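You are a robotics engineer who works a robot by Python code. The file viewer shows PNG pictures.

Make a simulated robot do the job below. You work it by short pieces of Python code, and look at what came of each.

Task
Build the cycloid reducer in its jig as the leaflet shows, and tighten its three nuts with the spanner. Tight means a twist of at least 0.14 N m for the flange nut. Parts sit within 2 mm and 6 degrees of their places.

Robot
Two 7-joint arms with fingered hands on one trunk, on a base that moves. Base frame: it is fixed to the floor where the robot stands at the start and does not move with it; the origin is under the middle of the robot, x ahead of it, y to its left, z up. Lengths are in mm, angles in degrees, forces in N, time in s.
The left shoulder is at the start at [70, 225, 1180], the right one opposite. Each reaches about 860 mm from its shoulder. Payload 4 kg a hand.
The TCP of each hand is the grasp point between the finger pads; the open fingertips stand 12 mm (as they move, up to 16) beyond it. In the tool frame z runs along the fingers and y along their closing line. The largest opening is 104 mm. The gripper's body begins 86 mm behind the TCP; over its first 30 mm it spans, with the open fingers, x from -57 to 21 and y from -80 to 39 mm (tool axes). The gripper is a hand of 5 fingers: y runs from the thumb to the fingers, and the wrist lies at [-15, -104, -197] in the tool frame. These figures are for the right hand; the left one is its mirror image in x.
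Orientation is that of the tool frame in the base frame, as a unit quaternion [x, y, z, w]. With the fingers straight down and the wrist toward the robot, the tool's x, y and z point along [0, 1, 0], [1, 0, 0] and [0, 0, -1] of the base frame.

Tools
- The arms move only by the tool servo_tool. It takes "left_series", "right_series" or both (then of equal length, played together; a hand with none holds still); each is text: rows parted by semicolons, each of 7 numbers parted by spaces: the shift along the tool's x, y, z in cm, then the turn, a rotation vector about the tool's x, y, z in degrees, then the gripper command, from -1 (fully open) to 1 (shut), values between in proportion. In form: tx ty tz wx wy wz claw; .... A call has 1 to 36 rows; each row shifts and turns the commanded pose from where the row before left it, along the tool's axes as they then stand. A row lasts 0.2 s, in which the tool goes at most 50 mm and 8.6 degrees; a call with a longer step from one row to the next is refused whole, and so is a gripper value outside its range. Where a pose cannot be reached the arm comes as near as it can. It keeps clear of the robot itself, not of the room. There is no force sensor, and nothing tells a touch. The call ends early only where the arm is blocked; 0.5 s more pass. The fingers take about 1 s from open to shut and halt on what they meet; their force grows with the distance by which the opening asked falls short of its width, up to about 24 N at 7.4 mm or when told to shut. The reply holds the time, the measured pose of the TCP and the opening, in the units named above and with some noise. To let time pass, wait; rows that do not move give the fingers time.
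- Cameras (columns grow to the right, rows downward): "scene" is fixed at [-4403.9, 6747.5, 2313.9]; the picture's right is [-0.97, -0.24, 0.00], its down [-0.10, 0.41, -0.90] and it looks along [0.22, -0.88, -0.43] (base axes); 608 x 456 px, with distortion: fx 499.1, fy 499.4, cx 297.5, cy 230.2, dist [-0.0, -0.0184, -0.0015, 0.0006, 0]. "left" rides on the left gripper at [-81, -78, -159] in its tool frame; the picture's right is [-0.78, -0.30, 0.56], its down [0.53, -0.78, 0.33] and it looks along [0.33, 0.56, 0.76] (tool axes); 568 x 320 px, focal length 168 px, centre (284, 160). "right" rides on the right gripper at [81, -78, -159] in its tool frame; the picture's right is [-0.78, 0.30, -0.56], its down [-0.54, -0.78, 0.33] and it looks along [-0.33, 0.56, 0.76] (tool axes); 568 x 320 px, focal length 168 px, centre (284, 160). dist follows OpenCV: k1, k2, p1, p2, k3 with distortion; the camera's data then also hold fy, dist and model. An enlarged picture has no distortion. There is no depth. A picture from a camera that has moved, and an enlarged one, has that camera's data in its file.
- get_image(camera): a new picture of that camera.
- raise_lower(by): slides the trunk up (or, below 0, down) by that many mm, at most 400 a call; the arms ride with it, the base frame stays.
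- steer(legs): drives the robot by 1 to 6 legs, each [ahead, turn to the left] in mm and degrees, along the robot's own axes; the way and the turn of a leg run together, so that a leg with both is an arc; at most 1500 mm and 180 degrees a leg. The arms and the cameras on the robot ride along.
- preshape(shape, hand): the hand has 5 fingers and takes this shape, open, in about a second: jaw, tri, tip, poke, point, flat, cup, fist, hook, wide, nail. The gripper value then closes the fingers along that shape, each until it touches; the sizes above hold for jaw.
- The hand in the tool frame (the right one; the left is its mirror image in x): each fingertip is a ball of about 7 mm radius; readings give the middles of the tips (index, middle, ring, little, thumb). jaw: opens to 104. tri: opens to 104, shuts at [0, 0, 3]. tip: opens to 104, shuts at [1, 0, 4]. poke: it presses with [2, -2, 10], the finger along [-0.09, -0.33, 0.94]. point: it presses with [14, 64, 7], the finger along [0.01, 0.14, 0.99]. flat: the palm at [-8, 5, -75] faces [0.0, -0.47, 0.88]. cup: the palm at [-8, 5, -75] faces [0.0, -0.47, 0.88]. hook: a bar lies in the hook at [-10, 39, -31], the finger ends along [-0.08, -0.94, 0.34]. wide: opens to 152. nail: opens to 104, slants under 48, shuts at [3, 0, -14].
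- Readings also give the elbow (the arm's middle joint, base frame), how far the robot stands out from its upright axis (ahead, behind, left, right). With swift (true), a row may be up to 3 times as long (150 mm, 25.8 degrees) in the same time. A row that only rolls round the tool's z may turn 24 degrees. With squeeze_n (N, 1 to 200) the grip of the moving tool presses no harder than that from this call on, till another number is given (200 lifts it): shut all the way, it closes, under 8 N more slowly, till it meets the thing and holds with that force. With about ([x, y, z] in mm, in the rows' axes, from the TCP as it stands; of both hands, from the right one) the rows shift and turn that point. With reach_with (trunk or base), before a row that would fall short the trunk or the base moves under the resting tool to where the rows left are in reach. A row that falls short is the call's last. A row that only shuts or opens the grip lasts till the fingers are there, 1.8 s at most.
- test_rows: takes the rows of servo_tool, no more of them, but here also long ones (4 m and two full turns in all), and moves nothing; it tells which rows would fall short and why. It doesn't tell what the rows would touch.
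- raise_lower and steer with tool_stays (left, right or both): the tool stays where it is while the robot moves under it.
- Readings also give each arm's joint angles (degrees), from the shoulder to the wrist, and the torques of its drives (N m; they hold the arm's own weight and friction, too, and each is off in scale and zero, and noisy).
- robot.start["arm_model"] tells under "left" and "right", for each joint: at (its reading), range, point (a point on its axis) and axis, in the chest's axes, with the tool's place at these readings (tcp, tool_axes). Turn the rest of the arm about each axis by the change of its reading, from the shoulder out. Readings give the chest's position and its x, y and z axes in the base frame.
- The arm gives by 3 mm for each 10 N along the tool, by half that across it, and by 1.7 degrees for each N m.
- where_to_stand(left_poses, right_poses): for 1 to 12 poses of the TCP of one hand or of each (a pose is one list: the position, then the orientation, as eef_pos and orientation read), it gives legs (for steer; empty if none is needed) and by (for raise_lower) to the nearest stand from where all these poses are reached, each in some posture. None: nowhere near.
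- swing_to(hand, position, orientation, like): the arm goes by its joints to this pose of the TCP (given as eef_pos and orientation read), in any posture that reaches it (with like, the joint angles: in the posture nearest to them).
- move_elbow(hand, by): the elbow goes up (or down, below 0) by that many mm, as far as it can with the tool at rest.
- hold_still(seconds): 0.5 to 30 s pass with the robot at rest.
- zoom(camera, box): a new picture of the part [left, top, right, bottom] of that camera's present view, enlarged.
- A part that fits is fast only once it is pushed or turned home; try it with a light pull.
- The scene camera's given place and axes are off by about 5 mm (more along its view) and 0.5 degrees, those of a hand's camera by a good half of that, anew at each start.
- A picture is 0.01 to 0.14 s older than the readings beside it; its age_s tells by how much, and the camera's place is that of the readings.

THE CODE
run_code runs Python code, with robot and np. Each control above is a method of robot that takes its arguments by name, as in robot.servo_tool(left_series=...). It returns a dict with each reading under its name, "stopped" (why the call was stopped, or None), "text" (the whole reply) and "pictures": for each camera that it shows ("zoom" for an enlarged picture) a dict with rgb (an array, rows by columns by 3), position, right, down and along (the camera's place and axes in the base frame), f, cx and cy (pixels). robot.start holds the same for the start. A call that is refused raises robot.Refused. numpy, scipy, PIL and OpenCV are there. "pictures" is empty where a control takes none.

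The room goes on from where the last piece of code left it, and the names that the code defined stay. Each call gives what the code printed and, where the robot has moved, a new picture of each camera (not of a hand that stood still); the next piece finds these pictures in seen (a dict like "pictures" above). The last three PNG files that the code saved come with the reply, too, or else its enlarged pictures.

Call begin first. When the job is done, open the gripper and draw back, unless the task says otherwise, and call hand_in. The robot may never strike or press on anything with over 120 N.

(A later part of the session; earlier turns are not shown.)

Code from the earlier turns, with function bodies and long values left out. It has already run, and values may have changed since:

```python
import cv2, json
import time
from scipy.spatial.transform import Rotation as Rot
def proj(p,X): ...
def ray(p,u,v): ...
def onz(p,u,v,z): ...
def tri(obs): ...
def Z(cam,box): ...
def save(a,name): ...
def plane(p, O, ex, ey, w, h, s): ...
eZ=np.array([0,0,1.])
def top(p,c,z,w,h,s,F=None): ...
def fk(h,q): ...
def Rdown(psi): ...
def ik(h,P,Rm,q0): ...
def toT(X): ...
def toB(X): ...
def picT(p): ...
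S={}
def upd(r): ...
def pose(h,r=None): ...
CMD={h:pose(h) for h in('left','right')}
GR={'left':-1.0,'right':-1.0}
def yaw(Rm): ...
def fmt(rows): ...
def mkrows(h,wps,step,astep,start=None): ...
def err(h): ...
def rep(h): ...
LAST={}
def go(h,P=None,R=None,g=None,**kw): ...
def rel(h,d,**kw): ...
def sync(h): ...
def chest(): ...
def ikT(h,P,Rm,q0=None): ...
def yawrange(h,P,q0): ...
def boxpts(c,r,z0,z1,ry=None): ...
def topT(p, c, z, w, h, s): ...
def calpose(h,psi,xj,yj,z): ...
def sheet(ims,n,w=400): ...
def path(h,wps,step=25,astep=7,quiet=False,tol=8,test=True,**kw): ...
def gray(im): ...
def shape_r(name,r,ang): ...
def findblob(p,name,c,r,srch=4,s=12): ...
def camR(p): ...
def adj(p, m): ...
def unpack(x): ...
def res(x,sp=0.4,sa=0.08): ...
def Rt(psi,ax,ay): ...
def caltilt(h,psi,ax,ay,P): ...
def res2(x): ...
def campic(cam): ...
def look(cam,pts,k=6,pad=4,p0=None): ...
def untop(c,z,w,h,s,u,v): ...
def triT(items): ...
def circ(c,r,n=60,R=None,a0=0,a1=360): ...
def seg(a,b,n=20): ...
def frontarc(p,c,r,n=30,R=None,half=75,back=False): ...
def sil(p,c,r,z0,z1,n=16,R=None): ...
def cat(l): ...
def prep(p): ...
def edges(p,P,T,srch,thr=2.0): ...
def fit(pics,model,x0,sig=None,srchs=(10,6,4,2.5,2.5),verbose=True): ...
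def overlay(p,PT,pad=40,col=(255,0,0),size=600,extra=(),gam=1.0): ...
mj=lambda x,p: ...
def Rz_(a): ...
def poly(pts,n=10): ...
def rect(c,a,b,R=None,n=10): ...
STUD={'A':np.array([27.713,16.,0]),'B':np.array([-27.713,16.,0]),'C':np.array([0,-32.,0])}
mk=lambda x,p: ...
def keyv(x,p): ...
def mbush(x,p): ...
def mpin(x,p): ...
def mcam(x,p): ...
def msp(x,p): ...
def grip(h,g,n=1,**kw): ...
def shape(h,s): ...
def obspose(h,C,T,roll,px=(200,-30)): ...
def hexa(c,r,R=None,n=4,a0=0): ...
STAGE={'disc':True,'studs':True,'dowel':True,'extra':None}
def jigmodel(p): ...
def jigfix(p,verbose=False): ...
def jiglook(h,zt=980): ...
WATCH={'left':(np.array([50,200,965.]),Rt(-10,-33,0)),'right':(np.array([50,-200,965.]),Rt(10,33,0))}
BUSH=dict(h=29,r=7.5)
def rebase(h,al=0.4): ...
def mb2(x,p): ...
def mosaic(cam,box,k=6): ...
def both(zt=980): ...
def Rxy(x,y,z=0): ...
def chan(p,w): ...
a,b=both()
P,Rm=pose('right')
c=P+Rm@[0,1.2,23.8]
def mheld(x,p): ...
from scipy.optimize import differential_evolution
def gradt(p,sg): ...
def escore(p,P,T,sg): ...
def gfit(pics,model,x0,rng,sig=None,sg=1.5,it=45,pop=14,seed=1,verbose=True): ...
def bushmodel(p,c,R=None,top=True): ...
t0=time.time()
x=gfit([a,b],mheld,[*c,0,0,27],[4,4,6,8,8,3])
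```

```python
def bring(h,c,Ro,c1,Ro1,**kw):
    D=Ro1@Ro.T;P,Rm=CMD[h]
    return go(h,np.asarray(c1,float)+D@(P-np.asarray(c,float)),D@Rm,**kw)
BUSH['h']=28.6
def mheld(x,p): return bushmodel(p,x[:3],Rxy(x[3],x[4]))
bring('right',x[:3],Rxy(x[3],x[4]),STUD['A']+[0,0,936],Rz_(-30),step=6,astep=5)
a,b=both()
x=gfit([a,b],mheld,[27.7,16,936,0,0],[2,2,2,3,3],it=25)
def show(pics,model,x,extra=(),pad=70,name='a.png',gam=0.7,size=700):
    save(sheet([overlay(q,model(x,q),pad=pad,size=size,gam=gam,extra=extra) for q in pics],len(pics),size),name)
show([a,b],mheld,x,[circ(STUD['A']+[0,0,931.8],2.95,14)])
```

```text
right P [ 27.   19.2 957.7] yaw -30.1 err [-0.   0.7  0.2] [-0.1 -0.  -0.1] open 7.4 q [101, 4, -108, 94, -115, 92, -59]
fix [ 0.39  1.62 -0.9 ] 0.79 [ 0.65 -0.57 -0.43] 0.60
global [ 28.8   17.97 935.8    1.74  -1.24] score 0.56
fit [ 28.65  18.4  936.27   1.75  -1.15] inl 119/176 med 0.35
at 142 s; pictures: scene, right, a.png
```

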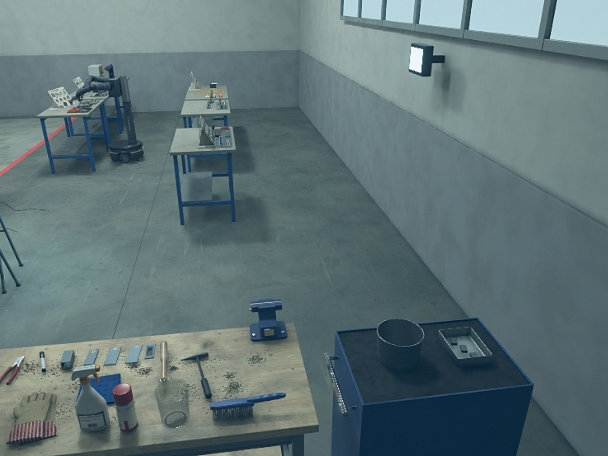

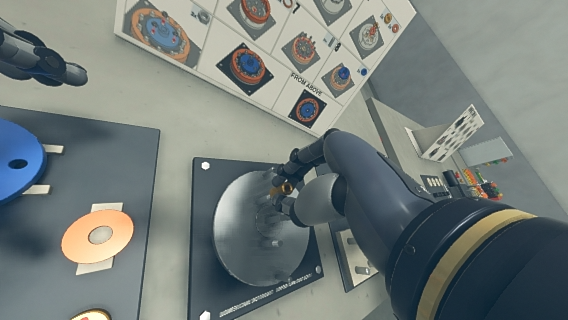

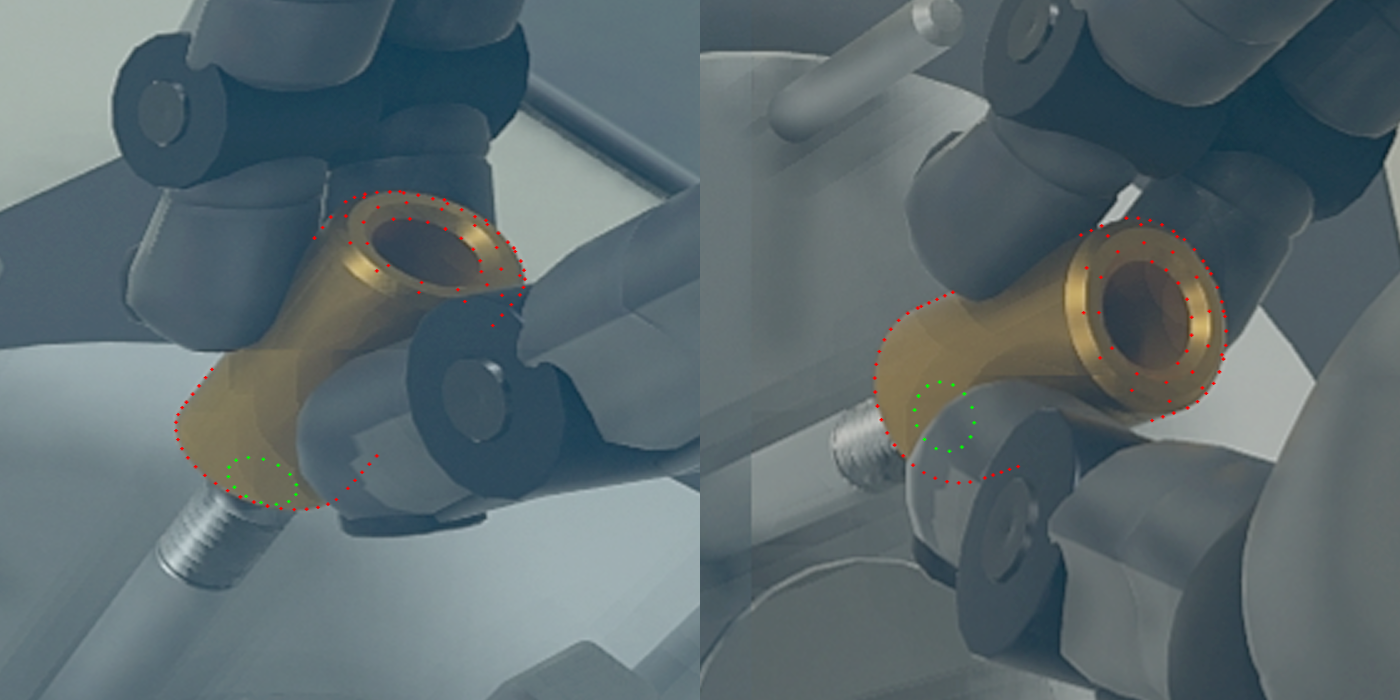

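```python
shape('left','fist')
P,Rm=obspose('left',np.array([10,250,990.]),[0,0,925],8)
print(P,Rm[:,2],P+Rm@[15,-104,-197],ikT('left',P,Rm))
rows,_=mkrows('left',[(P,Rm,-1)],20,5);print(robot.test_rows(left_series=fmt(rows))['text'])
P2,Rm2=obspose('left',np.array([10,250,990.]),[0,0,925],175)
print(P2,Rm2[:,2],P2+Rm2@[15,-104,-197],ikT('left',P2,Rm2))
```

```text
[158.51 118.02 979.6 ] [ 0.36 -0.79 -0.5 ] [ 79.99 326.84 988.62] (array([  86.35,   35.84, -123.95,   60.98,   51.37,   57.81,   44.09]), np.float64(0.0009856052599768524))
every row is in reach
left fingertips at the last pose, as now bent (base frame): [[710.0, 279.0, 1001.0], [721.0, 289.0, 999.0], [728.0, 304.0, 999.0], [733.0, 316.0, 1001.0], [732.0, 238.0, 1008.0]]
[-149.41  132.37  971.78] [-0.35 -0.93  0.14] [ -47.69  317.55 1043.97] (array([ 75.47,  61.21, -95.23, 101.97, 145.7 , -78.12, 104.77]), np.float64(0.01523619630328451))
at 144 s; pictures: scene, left
```

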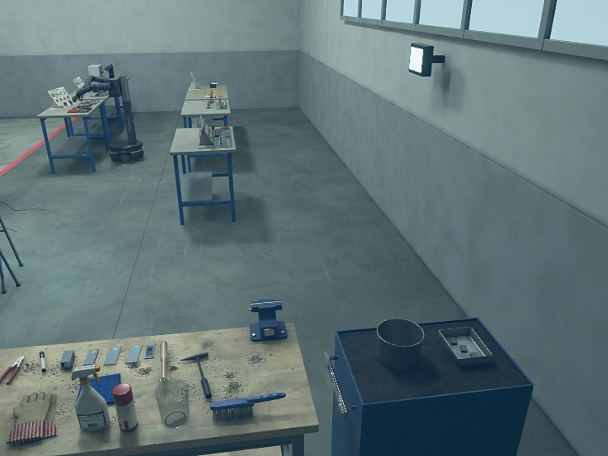

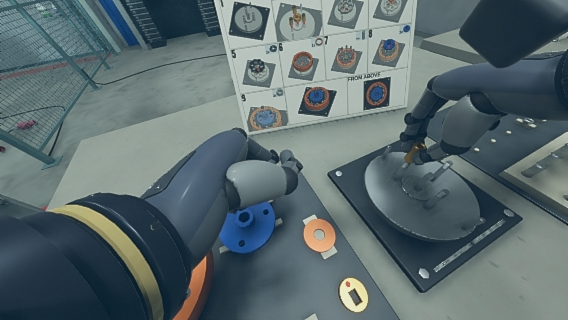

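```python
WATCH['left']=(P2,Rm2)
path('left',[([30,270,1020],CMD['left'][1],-1),(P2+[10,90,50],Rm2,-1),(P2,Rm2,-1)],step=25,astep=6)
upd(robot.hold_still(seconds=1))
a,b=both();print(a['position'])
x=gfit([a,b],mheld,[27.7,17,936,0,0],[3,3,3,3,3],it=25)
save(a['rgb'],'b.png')
show([a,b],mheld,x,[circ(STUD['A']+[0,0,931.8],2.95,14)])
```

```text
left P [-150.1  131.8  972.7] yaw 176.4 err [-0.7 -0.6  0.9] [ 0.  -0.2  0. ] open 95.9 q [91, 60, -114, 102, 154, -74, 98]
fix [0.58 1.54 0.31] 0.45 [-0.07 -0.58 -0.49] 0.62
[  8.52 250.22 988.71]
global [ 28.06  17.23 936.26  -0.38   0.17] score 0.49
fit [ 28.08  17.26 936.12   0.27   0.41] inl 98/176 med 0.32
at 151 s; pictures: scene, left, b.png, a.png
```

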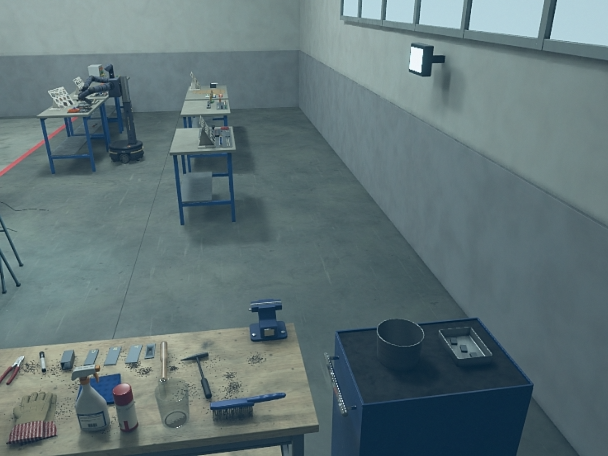

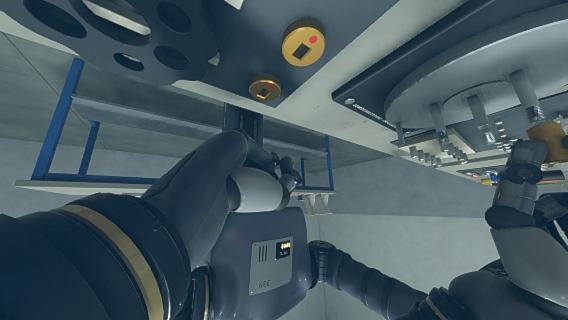

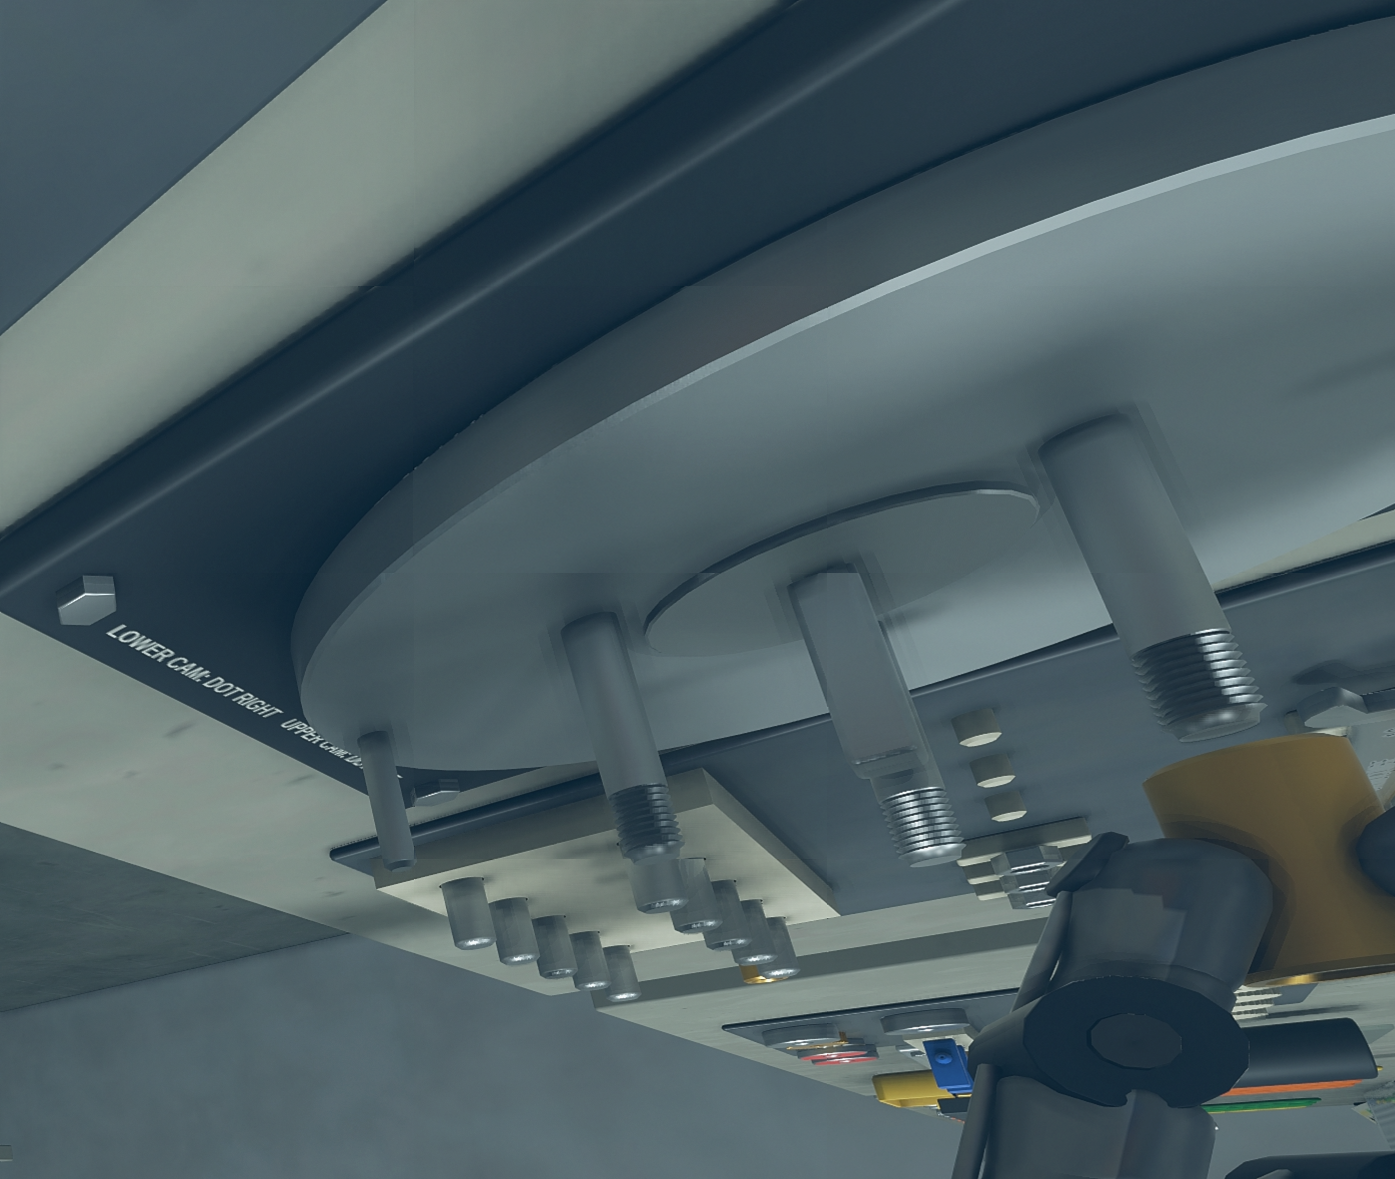

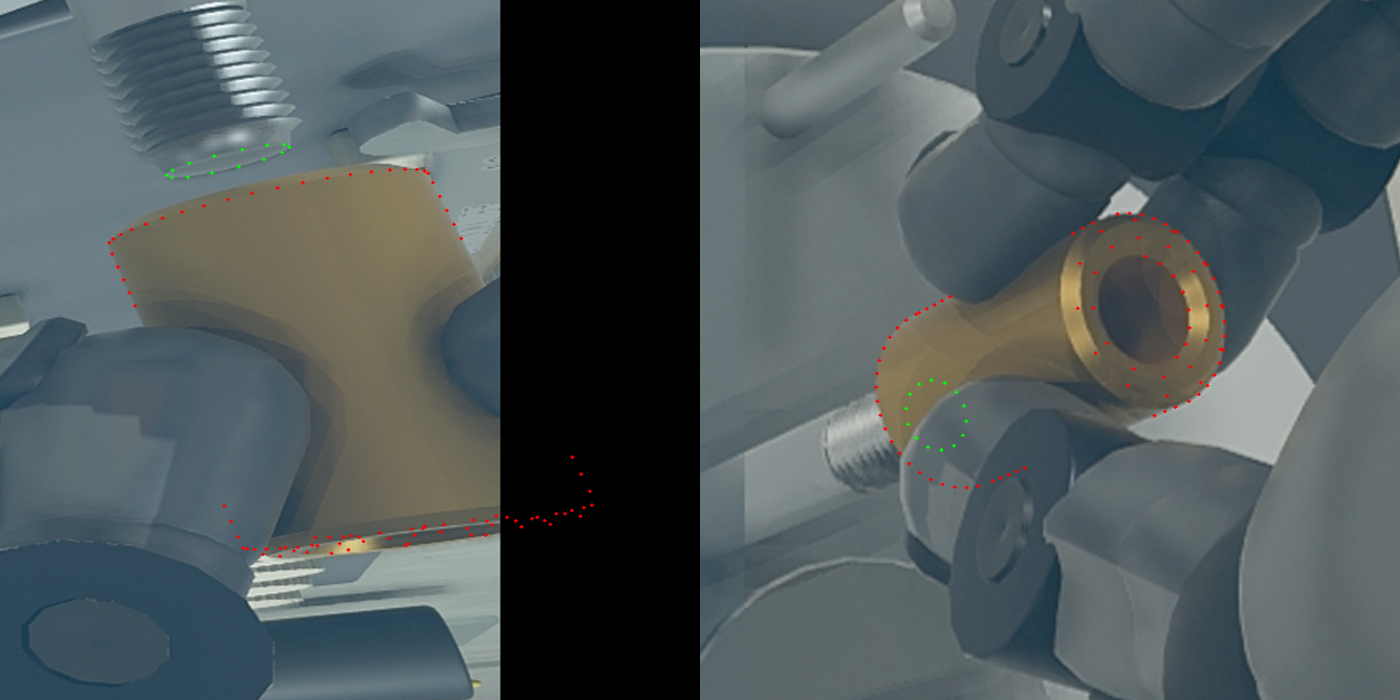

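```python
def vcam(p,C,halfmm,size):
    al=np.asarray(C,float)-p['position'];d=np.linalg.norm(al);al/=d
    up=eZ if al[2]>-0.93 else np.array([1.,0,0])
    rt=np.cross(al,up);rt/=np.linalg.norm(rt);dn=np.cross(al,rt);f=size/2*d/halfmm
    q=dict(position=p['position'],right=rt,down=dn,along=al,f=f,cx=size/2,cy=size/2)
    q['rgb']=plane(p,np.asarray(C,float)-rt*halfmm-dn*halfmm,rt,dn,2*halfmm+1e-6,2*halfmm+1e-6,size/2/halfmm)[:size,:size].copy();return q
def overlay(p,PT,pad=10,col=(255,0,0),size=600,extra=(),gam=1.0):
    al=np.vstack([PT[0]]+[e[0] for e in extra]);C=(al.min(0)+al.max(0))/2
    q=vcam(p,C,1,8);uv=proj(q,al)-4;half=np.abs(uv).max()/4+pad
    q=vcam(p,C,half,size);im=q['rgb']
    if gam!=1:im=(255*(im/255.)**gam).astype(np.uint8)
    for pts,cl in [(PT[0],col)]+[(e[0],(0,255,0)) for e in extra]:
        for u in proj(q,pts):cv2.circle(im,(int(round(u[0]*8)),int(round(u[1]*8))),9,cl,-1,cv2.LINE_AA,3)
    return im
def show(pics,model,x,extra=(),pad=12,name='a.png',gam=0.7,size=700):
    save(sheet([overlay(q,model(x,q),pad=pad,size=size,gam=gam,extra=extra) for q in pics],len(pics),size),name)
def view(pics,C,half,name='a.png',gam=0.7,size=700):
    save(sheet([(255*(vcam(q,C,half,size)['rgb']/255.)**gam).astype(np.uint8) for q in pics],len(pics),size),name)
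def jigmodel(p):
    l=[hexa([a*85,b*85,875.1],5.0) for a in(-1,1) for b in(-1,1)]
    if STAGE['disc']:l.append(circ([0,0,884.14],77.98,60))
    for k,s in STUD.items():
        l.append(circ(s+[0,0,931.8],2.95,14))
        if k in STAGE['bare']:l+=[sil(p,s,3.96,888,919,10),frontarc(p,s+[0,0,885.4],3.96,8)]
    if STAGE['dowel']:l+=[circ([s*70.2,0,917.35],1.8,10) for s in(-1,1)]
    if STAGE['disc']:l+=[sil(p,[s*70.2,0,0],2.98,888,914,8) for s in(-1,1)]
    if STAGE['boss']:l.append(circ([0,0,887.03],22.5,30))
    if STAGE['extra']:l.append(STAGE['extra'](p))
    return cat(l)
STAGE.update(bare='ABC',boss=True)
WATCH['left']=obspose('left',np.array([0,235,1000.]),[0,0,925],178,px=(130,-10));print(WATCH['left'][0],WATCH['left'][0]+WATCH['left'][1]@[15,-104,-197])
go('left',*WATCH['left'],step=15,astep=5)
bring('right',x[:3],Rxy(x[3],x[4]),STUD['A']+[0,0,934.5],np.eye(3),step=3)
a,b=both()
x=gfit([a,b],mheld,[27.7,16,934.5,0,0],[2,2,2,3,3],it=20)
show([a,b],lambda x,p:jigmodel(p),0,pad=0,name='b.png',size=780)
show([a,b],mheld,x,[circ(STUD['A']+[0,0,931.8],2.95,14)])
```

```text
[-123.7    85.3   956.76] [ -77.64  283.01 1049.71]
left P [-122.3   85.3  957.6] yaw -179.0 err [1.4 0.  0.8] [-0.1 -0.  -0.3] open 95.9 q [91, 60, -114, 111, 148, -53, 108]
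right P [ 26.1  15.9 957. ] yaw -30.0 err [-0.4 -1.5  1.2] [ 0.  -0.2  0. ] open 7.7 q [102, 5, -108, 94, -115, 92, -59]
fix [0.89 0.55 0.26] 0.42 [ 0.16 -0.83 -0.05] 0.67
global [ 27.39  15.99 936.49  -2.82  -1.59] score 0.46
fit [ 27.57  15.53 936.62  -3.88  -2.1 ] inl 92/176 med 0.51
at 153 s; pictures: scene, left, b.png, a.png
```

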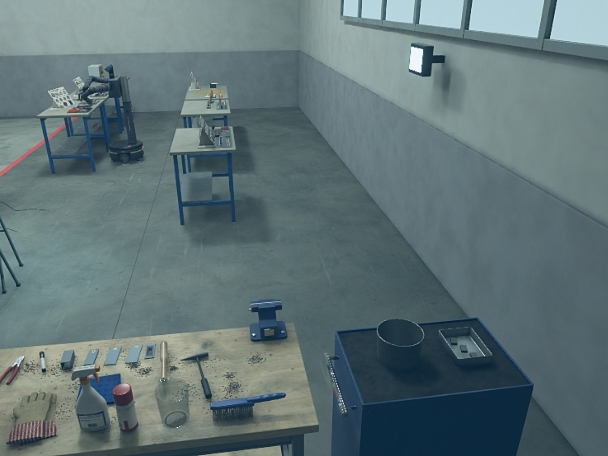

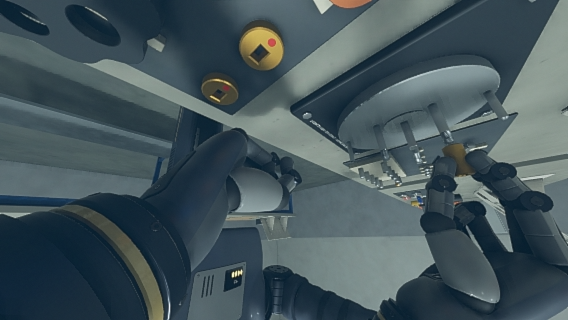

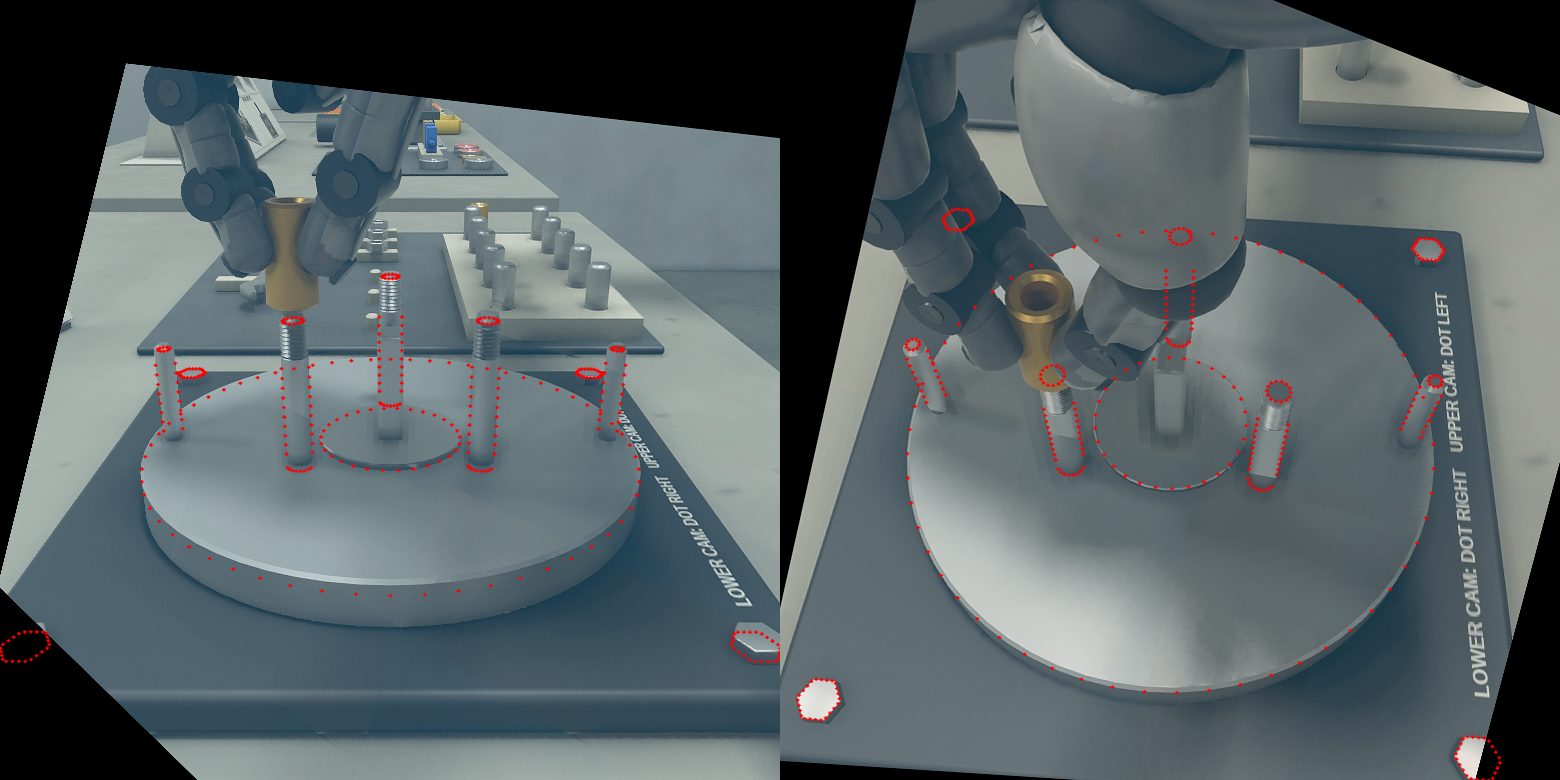

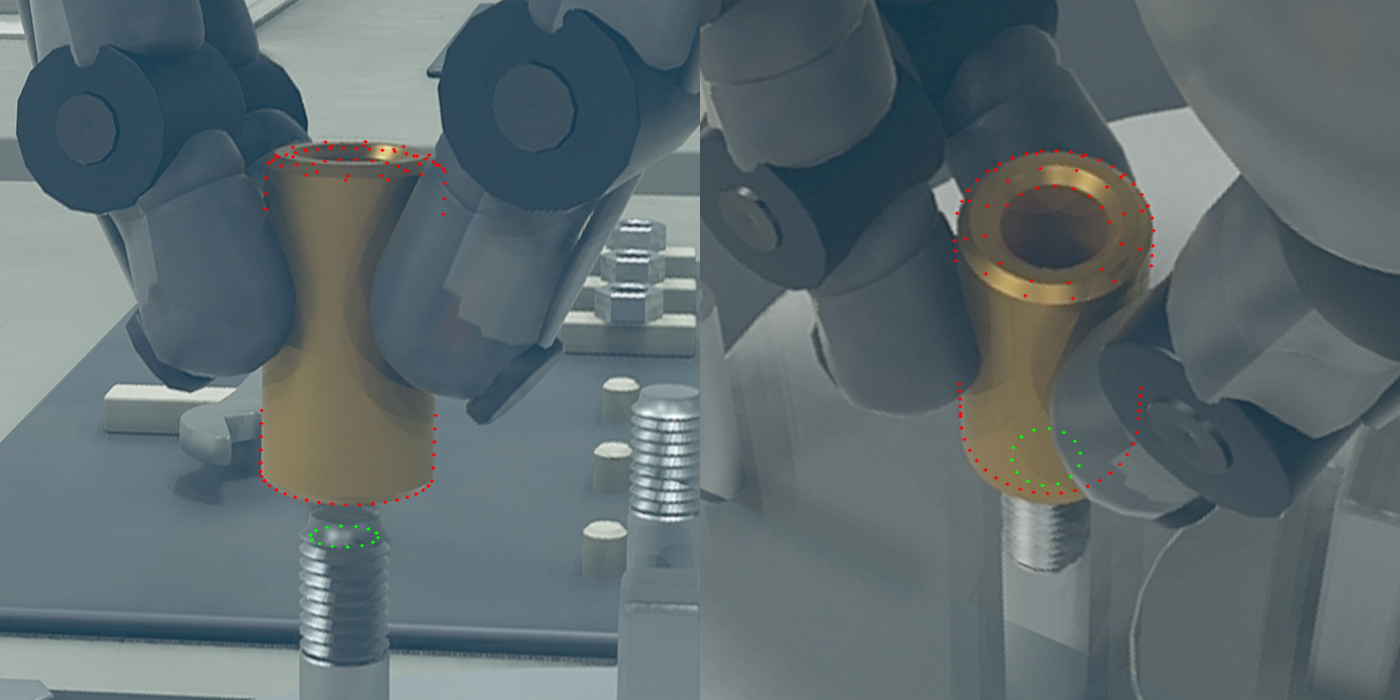

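```python
def jigfix(p,verbose=False,glob=True,C=(0,0,905.)):
    P,T=jigmodel(p);c=np.array(C,float)
    def m(x,_):
        Rm=Rot.from_rotvec(np.radians(x[3:])).as_matrix();return (P-c)@Rm.T+c+x[:3],T
    if glob:
        x=gfit([p],m,np.zeros(6),[4,4,4,.6,.6,.6],sig=[1.5,1.5,1.5,.2,.2,.2],sg=1.5,it=60,pop=14,verbose=verbose)
    else:x=fit([p],m,np.zeros(6),sig=[2,2,2,.25,.25,.25],srchs=(9,5,3,2),verbose=verbose)
    Rm=Rot.from_rotvec(np.radians(x[3:])).as_matrix();q=dict(p)
    q['position']=Rm.T@(p['position']-c-x[:3])+c
    for k in('right','down','along'):q[k]=Rm.T@p[k]
    q['shift']=-x;q['inl']=LAST['inl'];q['raw']={k:p[k] for k in('position','right','down','along')}
    return q
t0=time.time()
a,b=both();print(time.time()-t0)
x=gfit([a,b],mheld,[27.7,16,935,0,0],[2,2,3,3,3],it=25)
show([a,b],lambda x,p:jigmodel(p),0,pad=0,name='b.png',size=780)
show([a,b],mheld,x,[circ(STUD['A']+[0,0,931.8],2.95,14)])
```

```text
fix [ 0.87  1.08 -1.43 -0.05 -0.01  0.04] 0.67 [ 0.18 -0.82 -0.05  0.03 -0.04  0.09] 0.68
20.509404182434082
global [ 27.53  15.59 934.61   0.22  -1.06] score 0.53
fit [ 27.56  15.74 934.66   0.67  -0.95] inl 109/176 med 0.43
at 153 s; pictures: b.png, a.png
```

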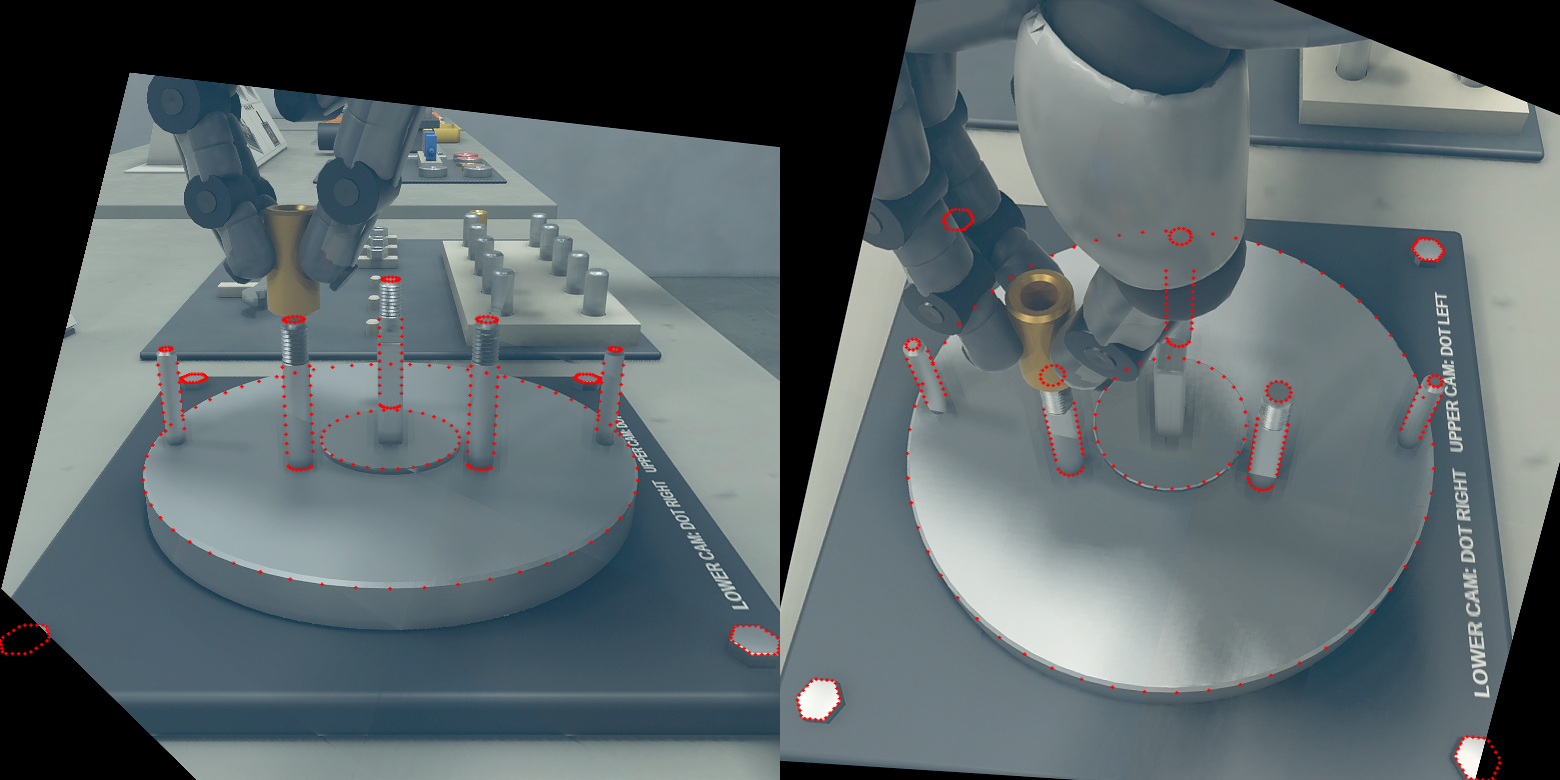

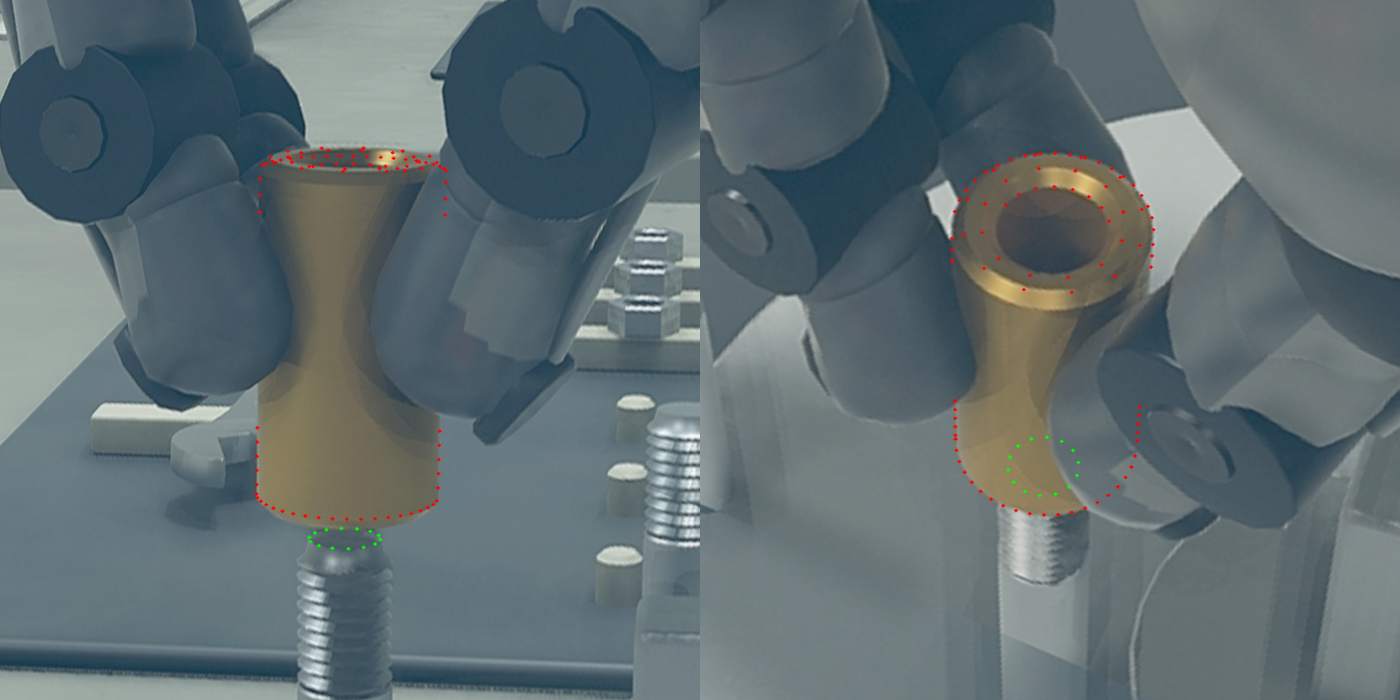

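```python
rel('right',[0.15,0.25,-12],step=3)
def quick(h,ref,pts):
    # new picture of a small region, with the correction of an earlier fixed picture
    p=look(h,pts);q=dict(p)
    Rr=camR(ref)@camR(ref['raw']).T
    q['position']=p['position']+ref['position']-ref['raw']['position']
    for k in('right','down','along'):q[k]=Rr@p[k]
    return q
a1=quick('left',a,boxpts(STUD['A'],25,885,965))
view([a1],STUD['A']+[0,0,925],40)
print(S['right_fingertips'],S['right_joint torques'])
```

```text
right P [ 25.2  16.7 943.5] yaw -30.0 err [-1.5 -0.9 -0.3] [ 0.2 -0.2  0. ] open 7.7 q [101, 5, -109, 94, -116, 92, -58]
[[9.4, 7.2, 3.2], [-8.6, 11.1, 3.6], [-24.8, -3.9, -65.4], [-37.6, -6.6, -70.5], [-0.3, -10.4, 2.2]] [16.33, -0.15, 6.92, -2.61, -0.48, 0.36, -0.03]
at 155 s; pictures: scene, right, a.png
```

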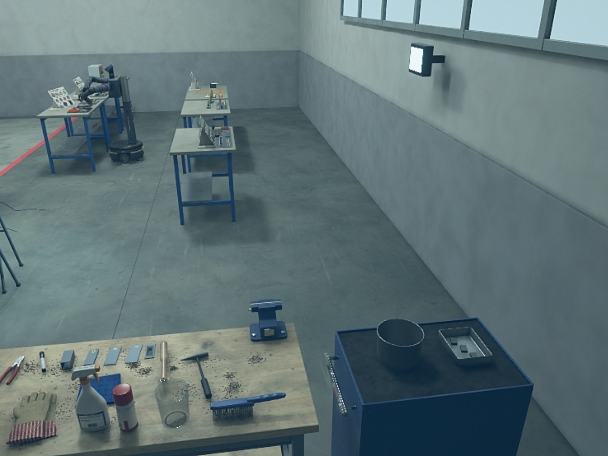

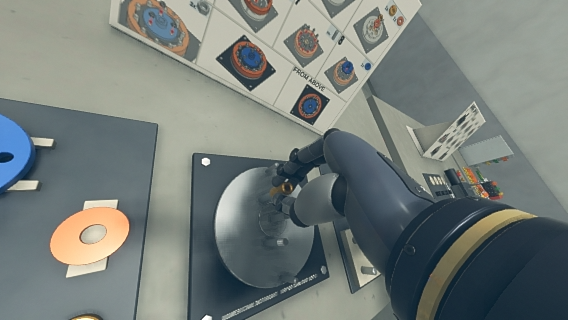

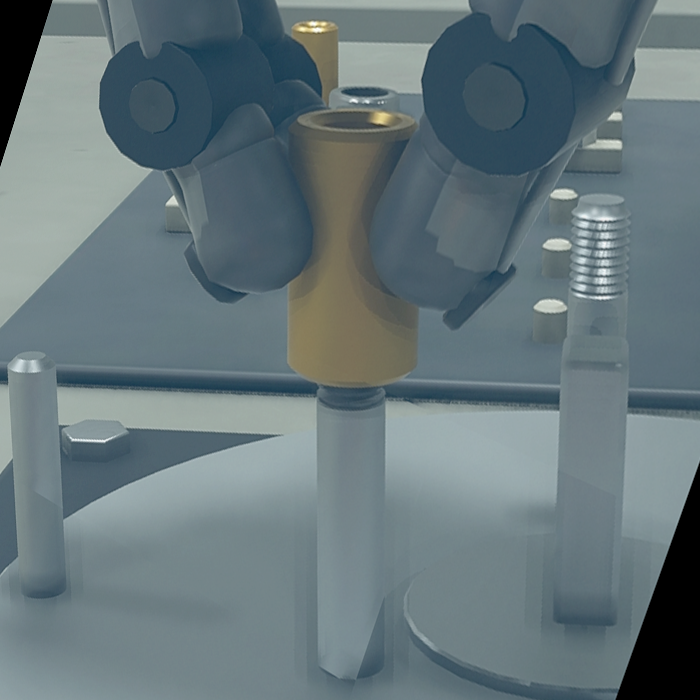

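```python
rel('right',[0,0,-35.5],step=6)
a1=quick('left',a,boxpts(STUD['A'],35,880,945))
grip('right',0.6,3);print(S['right_opening'],S['right_fingertips'])
a2=quick('left',a,boxpts(STUD['A'],35,880,945))
rel('right',[0,0,75],step=12)
a3=quick('left',a,boxpts(STUD['A'],35,880,945))
view([a1,a2,a3],STUD['A']+[0,0,910],45,size=520)
x=gfit([a3],lambda x,p:bushmodel(p,[27.7+x[0],16,x[1]]),[0,885.2],[1,2],it=10)
```

```text
right P [ 27.3  18.4 907.6] yaw -30.1 err [ 0.7  0.8 -0.7] [-0.  -0.1 -0.1] open 8.9 q [97, 4, -112, 93, -120, 89, -56]
19.2 [[8.8, 17.4, 3.4], [-9.2, 16.9, 3.9], [-25.2, -6.9, -55.8], [-36.4, -9.3, -63.1], [-0.2, -17.9, 2.1]]
right P [ 25.5  17.7 982.1] yaw -30.2 err [-1.2  0.  -1.2] [ 0.3 -0.2 -0.1] open 19.2 q [104, 5, -106, 95, -113, 93, -60]
global [ -0.26 885.62] score 0.54
fit [ -0.27 885.54] inl 50/88 med 0.47
at 160 s; pictures: scene, right, a.png
```

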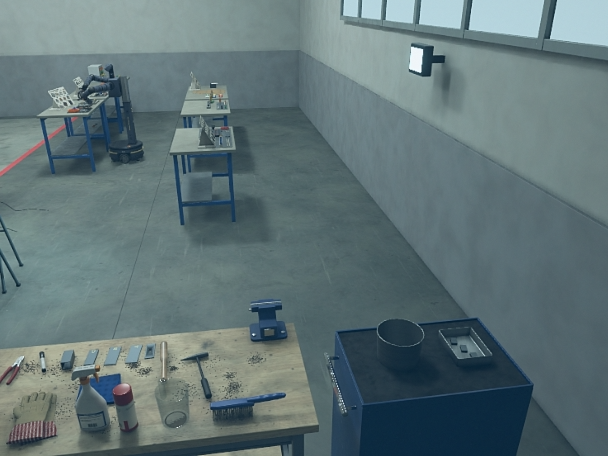

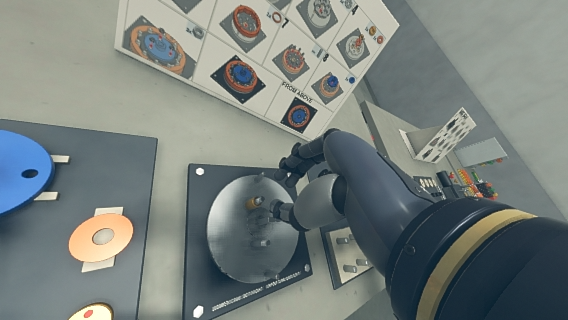

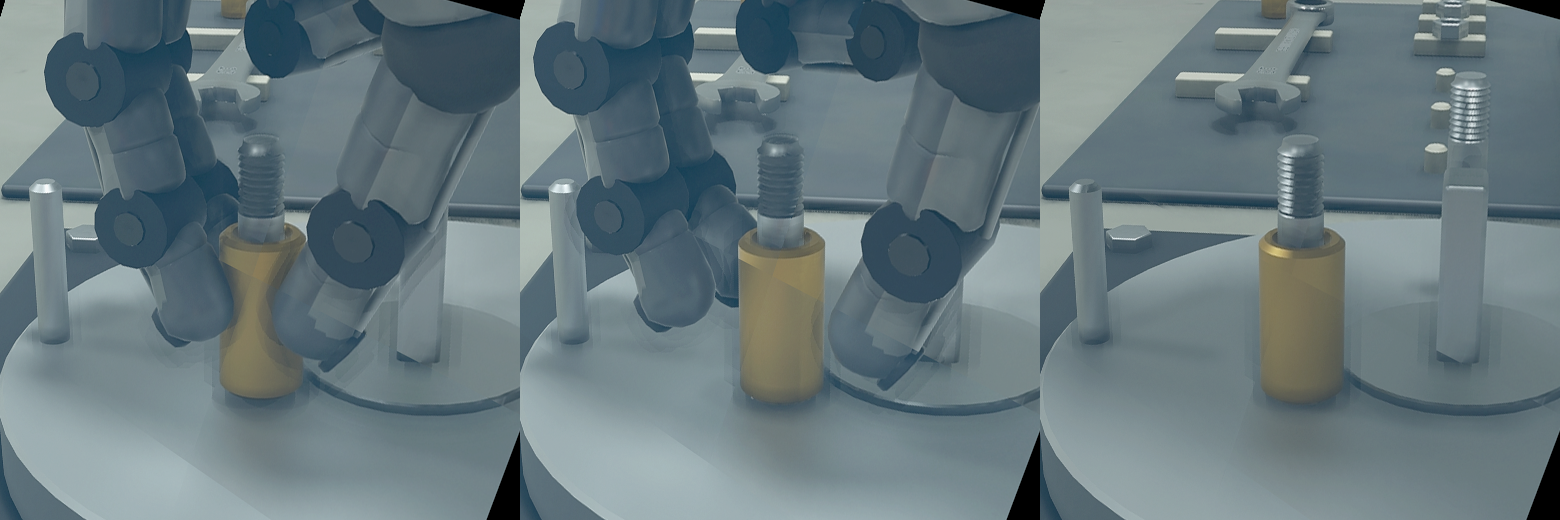

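```python
STAGE['bare']='BC'
def pickbush(xy,psi):
    Rm=Rdown(psi)
    path('right',[([CMD['right'][0][0],CMD['right'][0][1],max(980,CMD['right'][0][2])],CMD['right'][1],GR['right']),([*xy,980],Rm,0.4),([*xy,925],Rm,0.4)]);rebase('right')
    b=look('right',boxpts(xy,20,863,900))
    x=gfit([b],lambda x,p:bushmodel(p,[x[0],x[1],863.2]),xy,[4,4],it=12)
    P=np.array([x[0],x[1],887.])-Rm@[0,0.8,0]
    path('right',[(P+[0,0,15],Rm,0.45),(P,Rm,0.45)],step=7)
    for g in(0.6,0.7):grip('right',g)
    grip('right',1,2,squeeze_n=10)
    rel('right',[0,0,24],step=8,quiet=True);rel('right',[0,0,65]);print(S['right_fingertips'])
    assert S['right_opening']>5
def overbush(k,psi):
    Rm=Rdown(psi);go('right',STUD[k]+[0,0,976],Rm);rel('right',[0,0,-15],step=5)
    a,b=both();P=pose('right')[0]
    x=gfit([a,b],mheld,[P[0],P[1],P[2]-21,0,0],[4,4,4,6,6],it=40)
    show([a,b],mheld,x,[circ(STUD[k]+[0,0,931.8],2.95,14)]);return a,b,x
pickbush([94.8,-409.5],-30)
a,b,x=overbush('B',-90)
```

```text
right P [  94.6 -410.9  923.5] yaw -30.0 err [-0.2 -1.4 -1.5] [ 0.4 -0.1  0. ] open 29.0 q [103, 60, -118, 92, -121, 58, -104]
global [  93.9  -408.99] score 0.76
fit [  93.87 -408.9 ] inl 75/88 med 0.38
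right P [  91.4 -408.7  886.9] yaw -29.9 err [-1.8 -0.2 -0.1] [ 0.4 -0.1  0.1] open 28.1 q [98, 59, -119, 92, -125, 55, -100]
right P [  92.4 -407.7  976. ] yaw -29.9 err [-0.8  0.8  0. ] [-0.1 -0.1  0.1] open 6.2 q [107, 61, -115, 94, -118, 64, -108]
[[10.1, 8.8, 3.8], [-8.2, 10.0, 3.9], [-24.7, -3.8, -66.2], [-37.5, -6.4, -71.7], [0.0, -10.6, 3.0]]
right P [-29.3  14.4 975.3] yaw -90.1 err [-1.6 -1.6 -0.7] [ 0.3 -0.1 -0.1] open 5.9 q [100, -6, -104, 75, -84, 114, -13]
right P [-29.   15.2 960.5] yaw -89.9 err [-1.3 -0.8 -0.5] [ 0.2 -0.   0.1] open 7.1 q [97, -6, -103, 75, -87, 114, -12]
fix [ 0.92  1.14 -1.33 -0.06 -0.02  0.03] 0.65 [-0.14 -0.08 -1.77 -0.01  0.08  0.01] 0.72
global [-29.13  15.37 939.04   5.2    1.2 ] score 0.45
fit [-29.09  15.18 939.38   4.1    1.76] inl 99/176 med 0.23
at 178 s; pictures: scene, right, a.png
```

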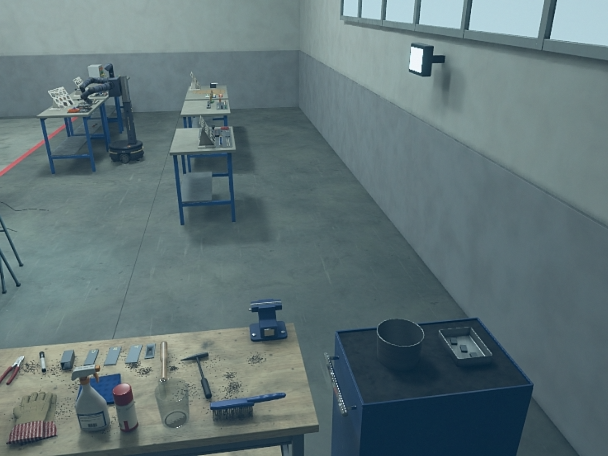

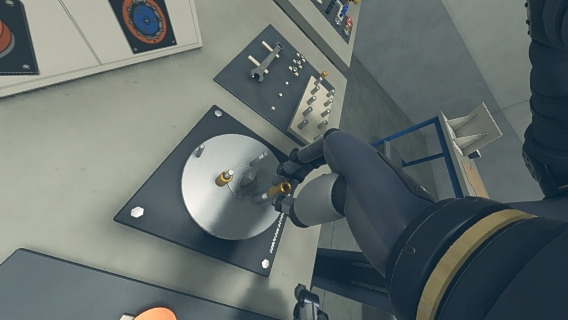

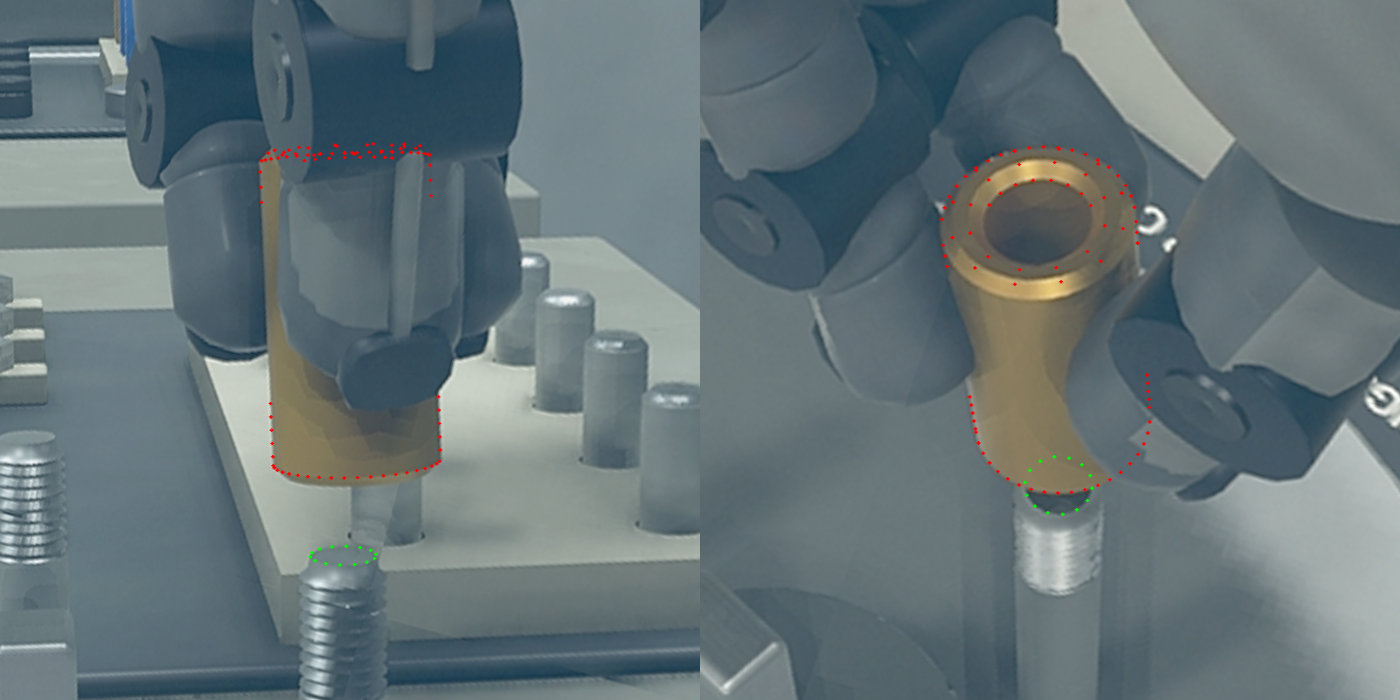

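```python
r=upd(robot.raise_lower(by=70,tool_stays='both'));rep('left');rep('right');print(chest()[0])
rebase('left',1);rebase('right',0.8)
bring('right',x[:3],Rxy(x[3],x[4]),STUD['B']+[0,0,937],np.eye(3),step=3,astep=2)
a,b=both()
x=gfit([a,b],mheld,[-27.7,16,937,0,0],[3,3,3,3,3],it=30)
show([a,b],mheld,x,[circ(STUD['B']+[0,0,931.8],2.95,14)])
```

```text
left P [-123.7   85.4  956.9] yaw -178.9 err [-0.   0.1  0.1] [-0.1 -0.  -0.1] open 95.9 q [79, 56, -113, 104, 146, -50, 100]
right P [-29.   15.5 960.2] yaw -89.8 err [-1.3 -0.5 -0.8] [ 0.3 -0.1  0.2] open 6.4 q [90, -7, -107, 72, -92, 110, -12]
[-519.93   -0.39 1250.3 ]
right P [-29.1  17.3 958. ] yaw -89.9 err [-1.  -0.7  0.1] [-0.3 -0.2  0.1] open 5.7 q [86, -9, -105, 70, -98, 115, -12]
fix [ 1.55  1.51  0.9  -0.17 -0.03  0.11] 0.68 [ 1.35 -0.66  1.7  -0.07 -0.12  0.06] 0.72
global [-26.68  17.38 937.91  -0.72  -2.34] score 0.44
fit [-26.62  17.56 938.09  -0.52  -2.31] inl 100/176 med 0.26
at 180 s; pictures: scene, right, a.png
```

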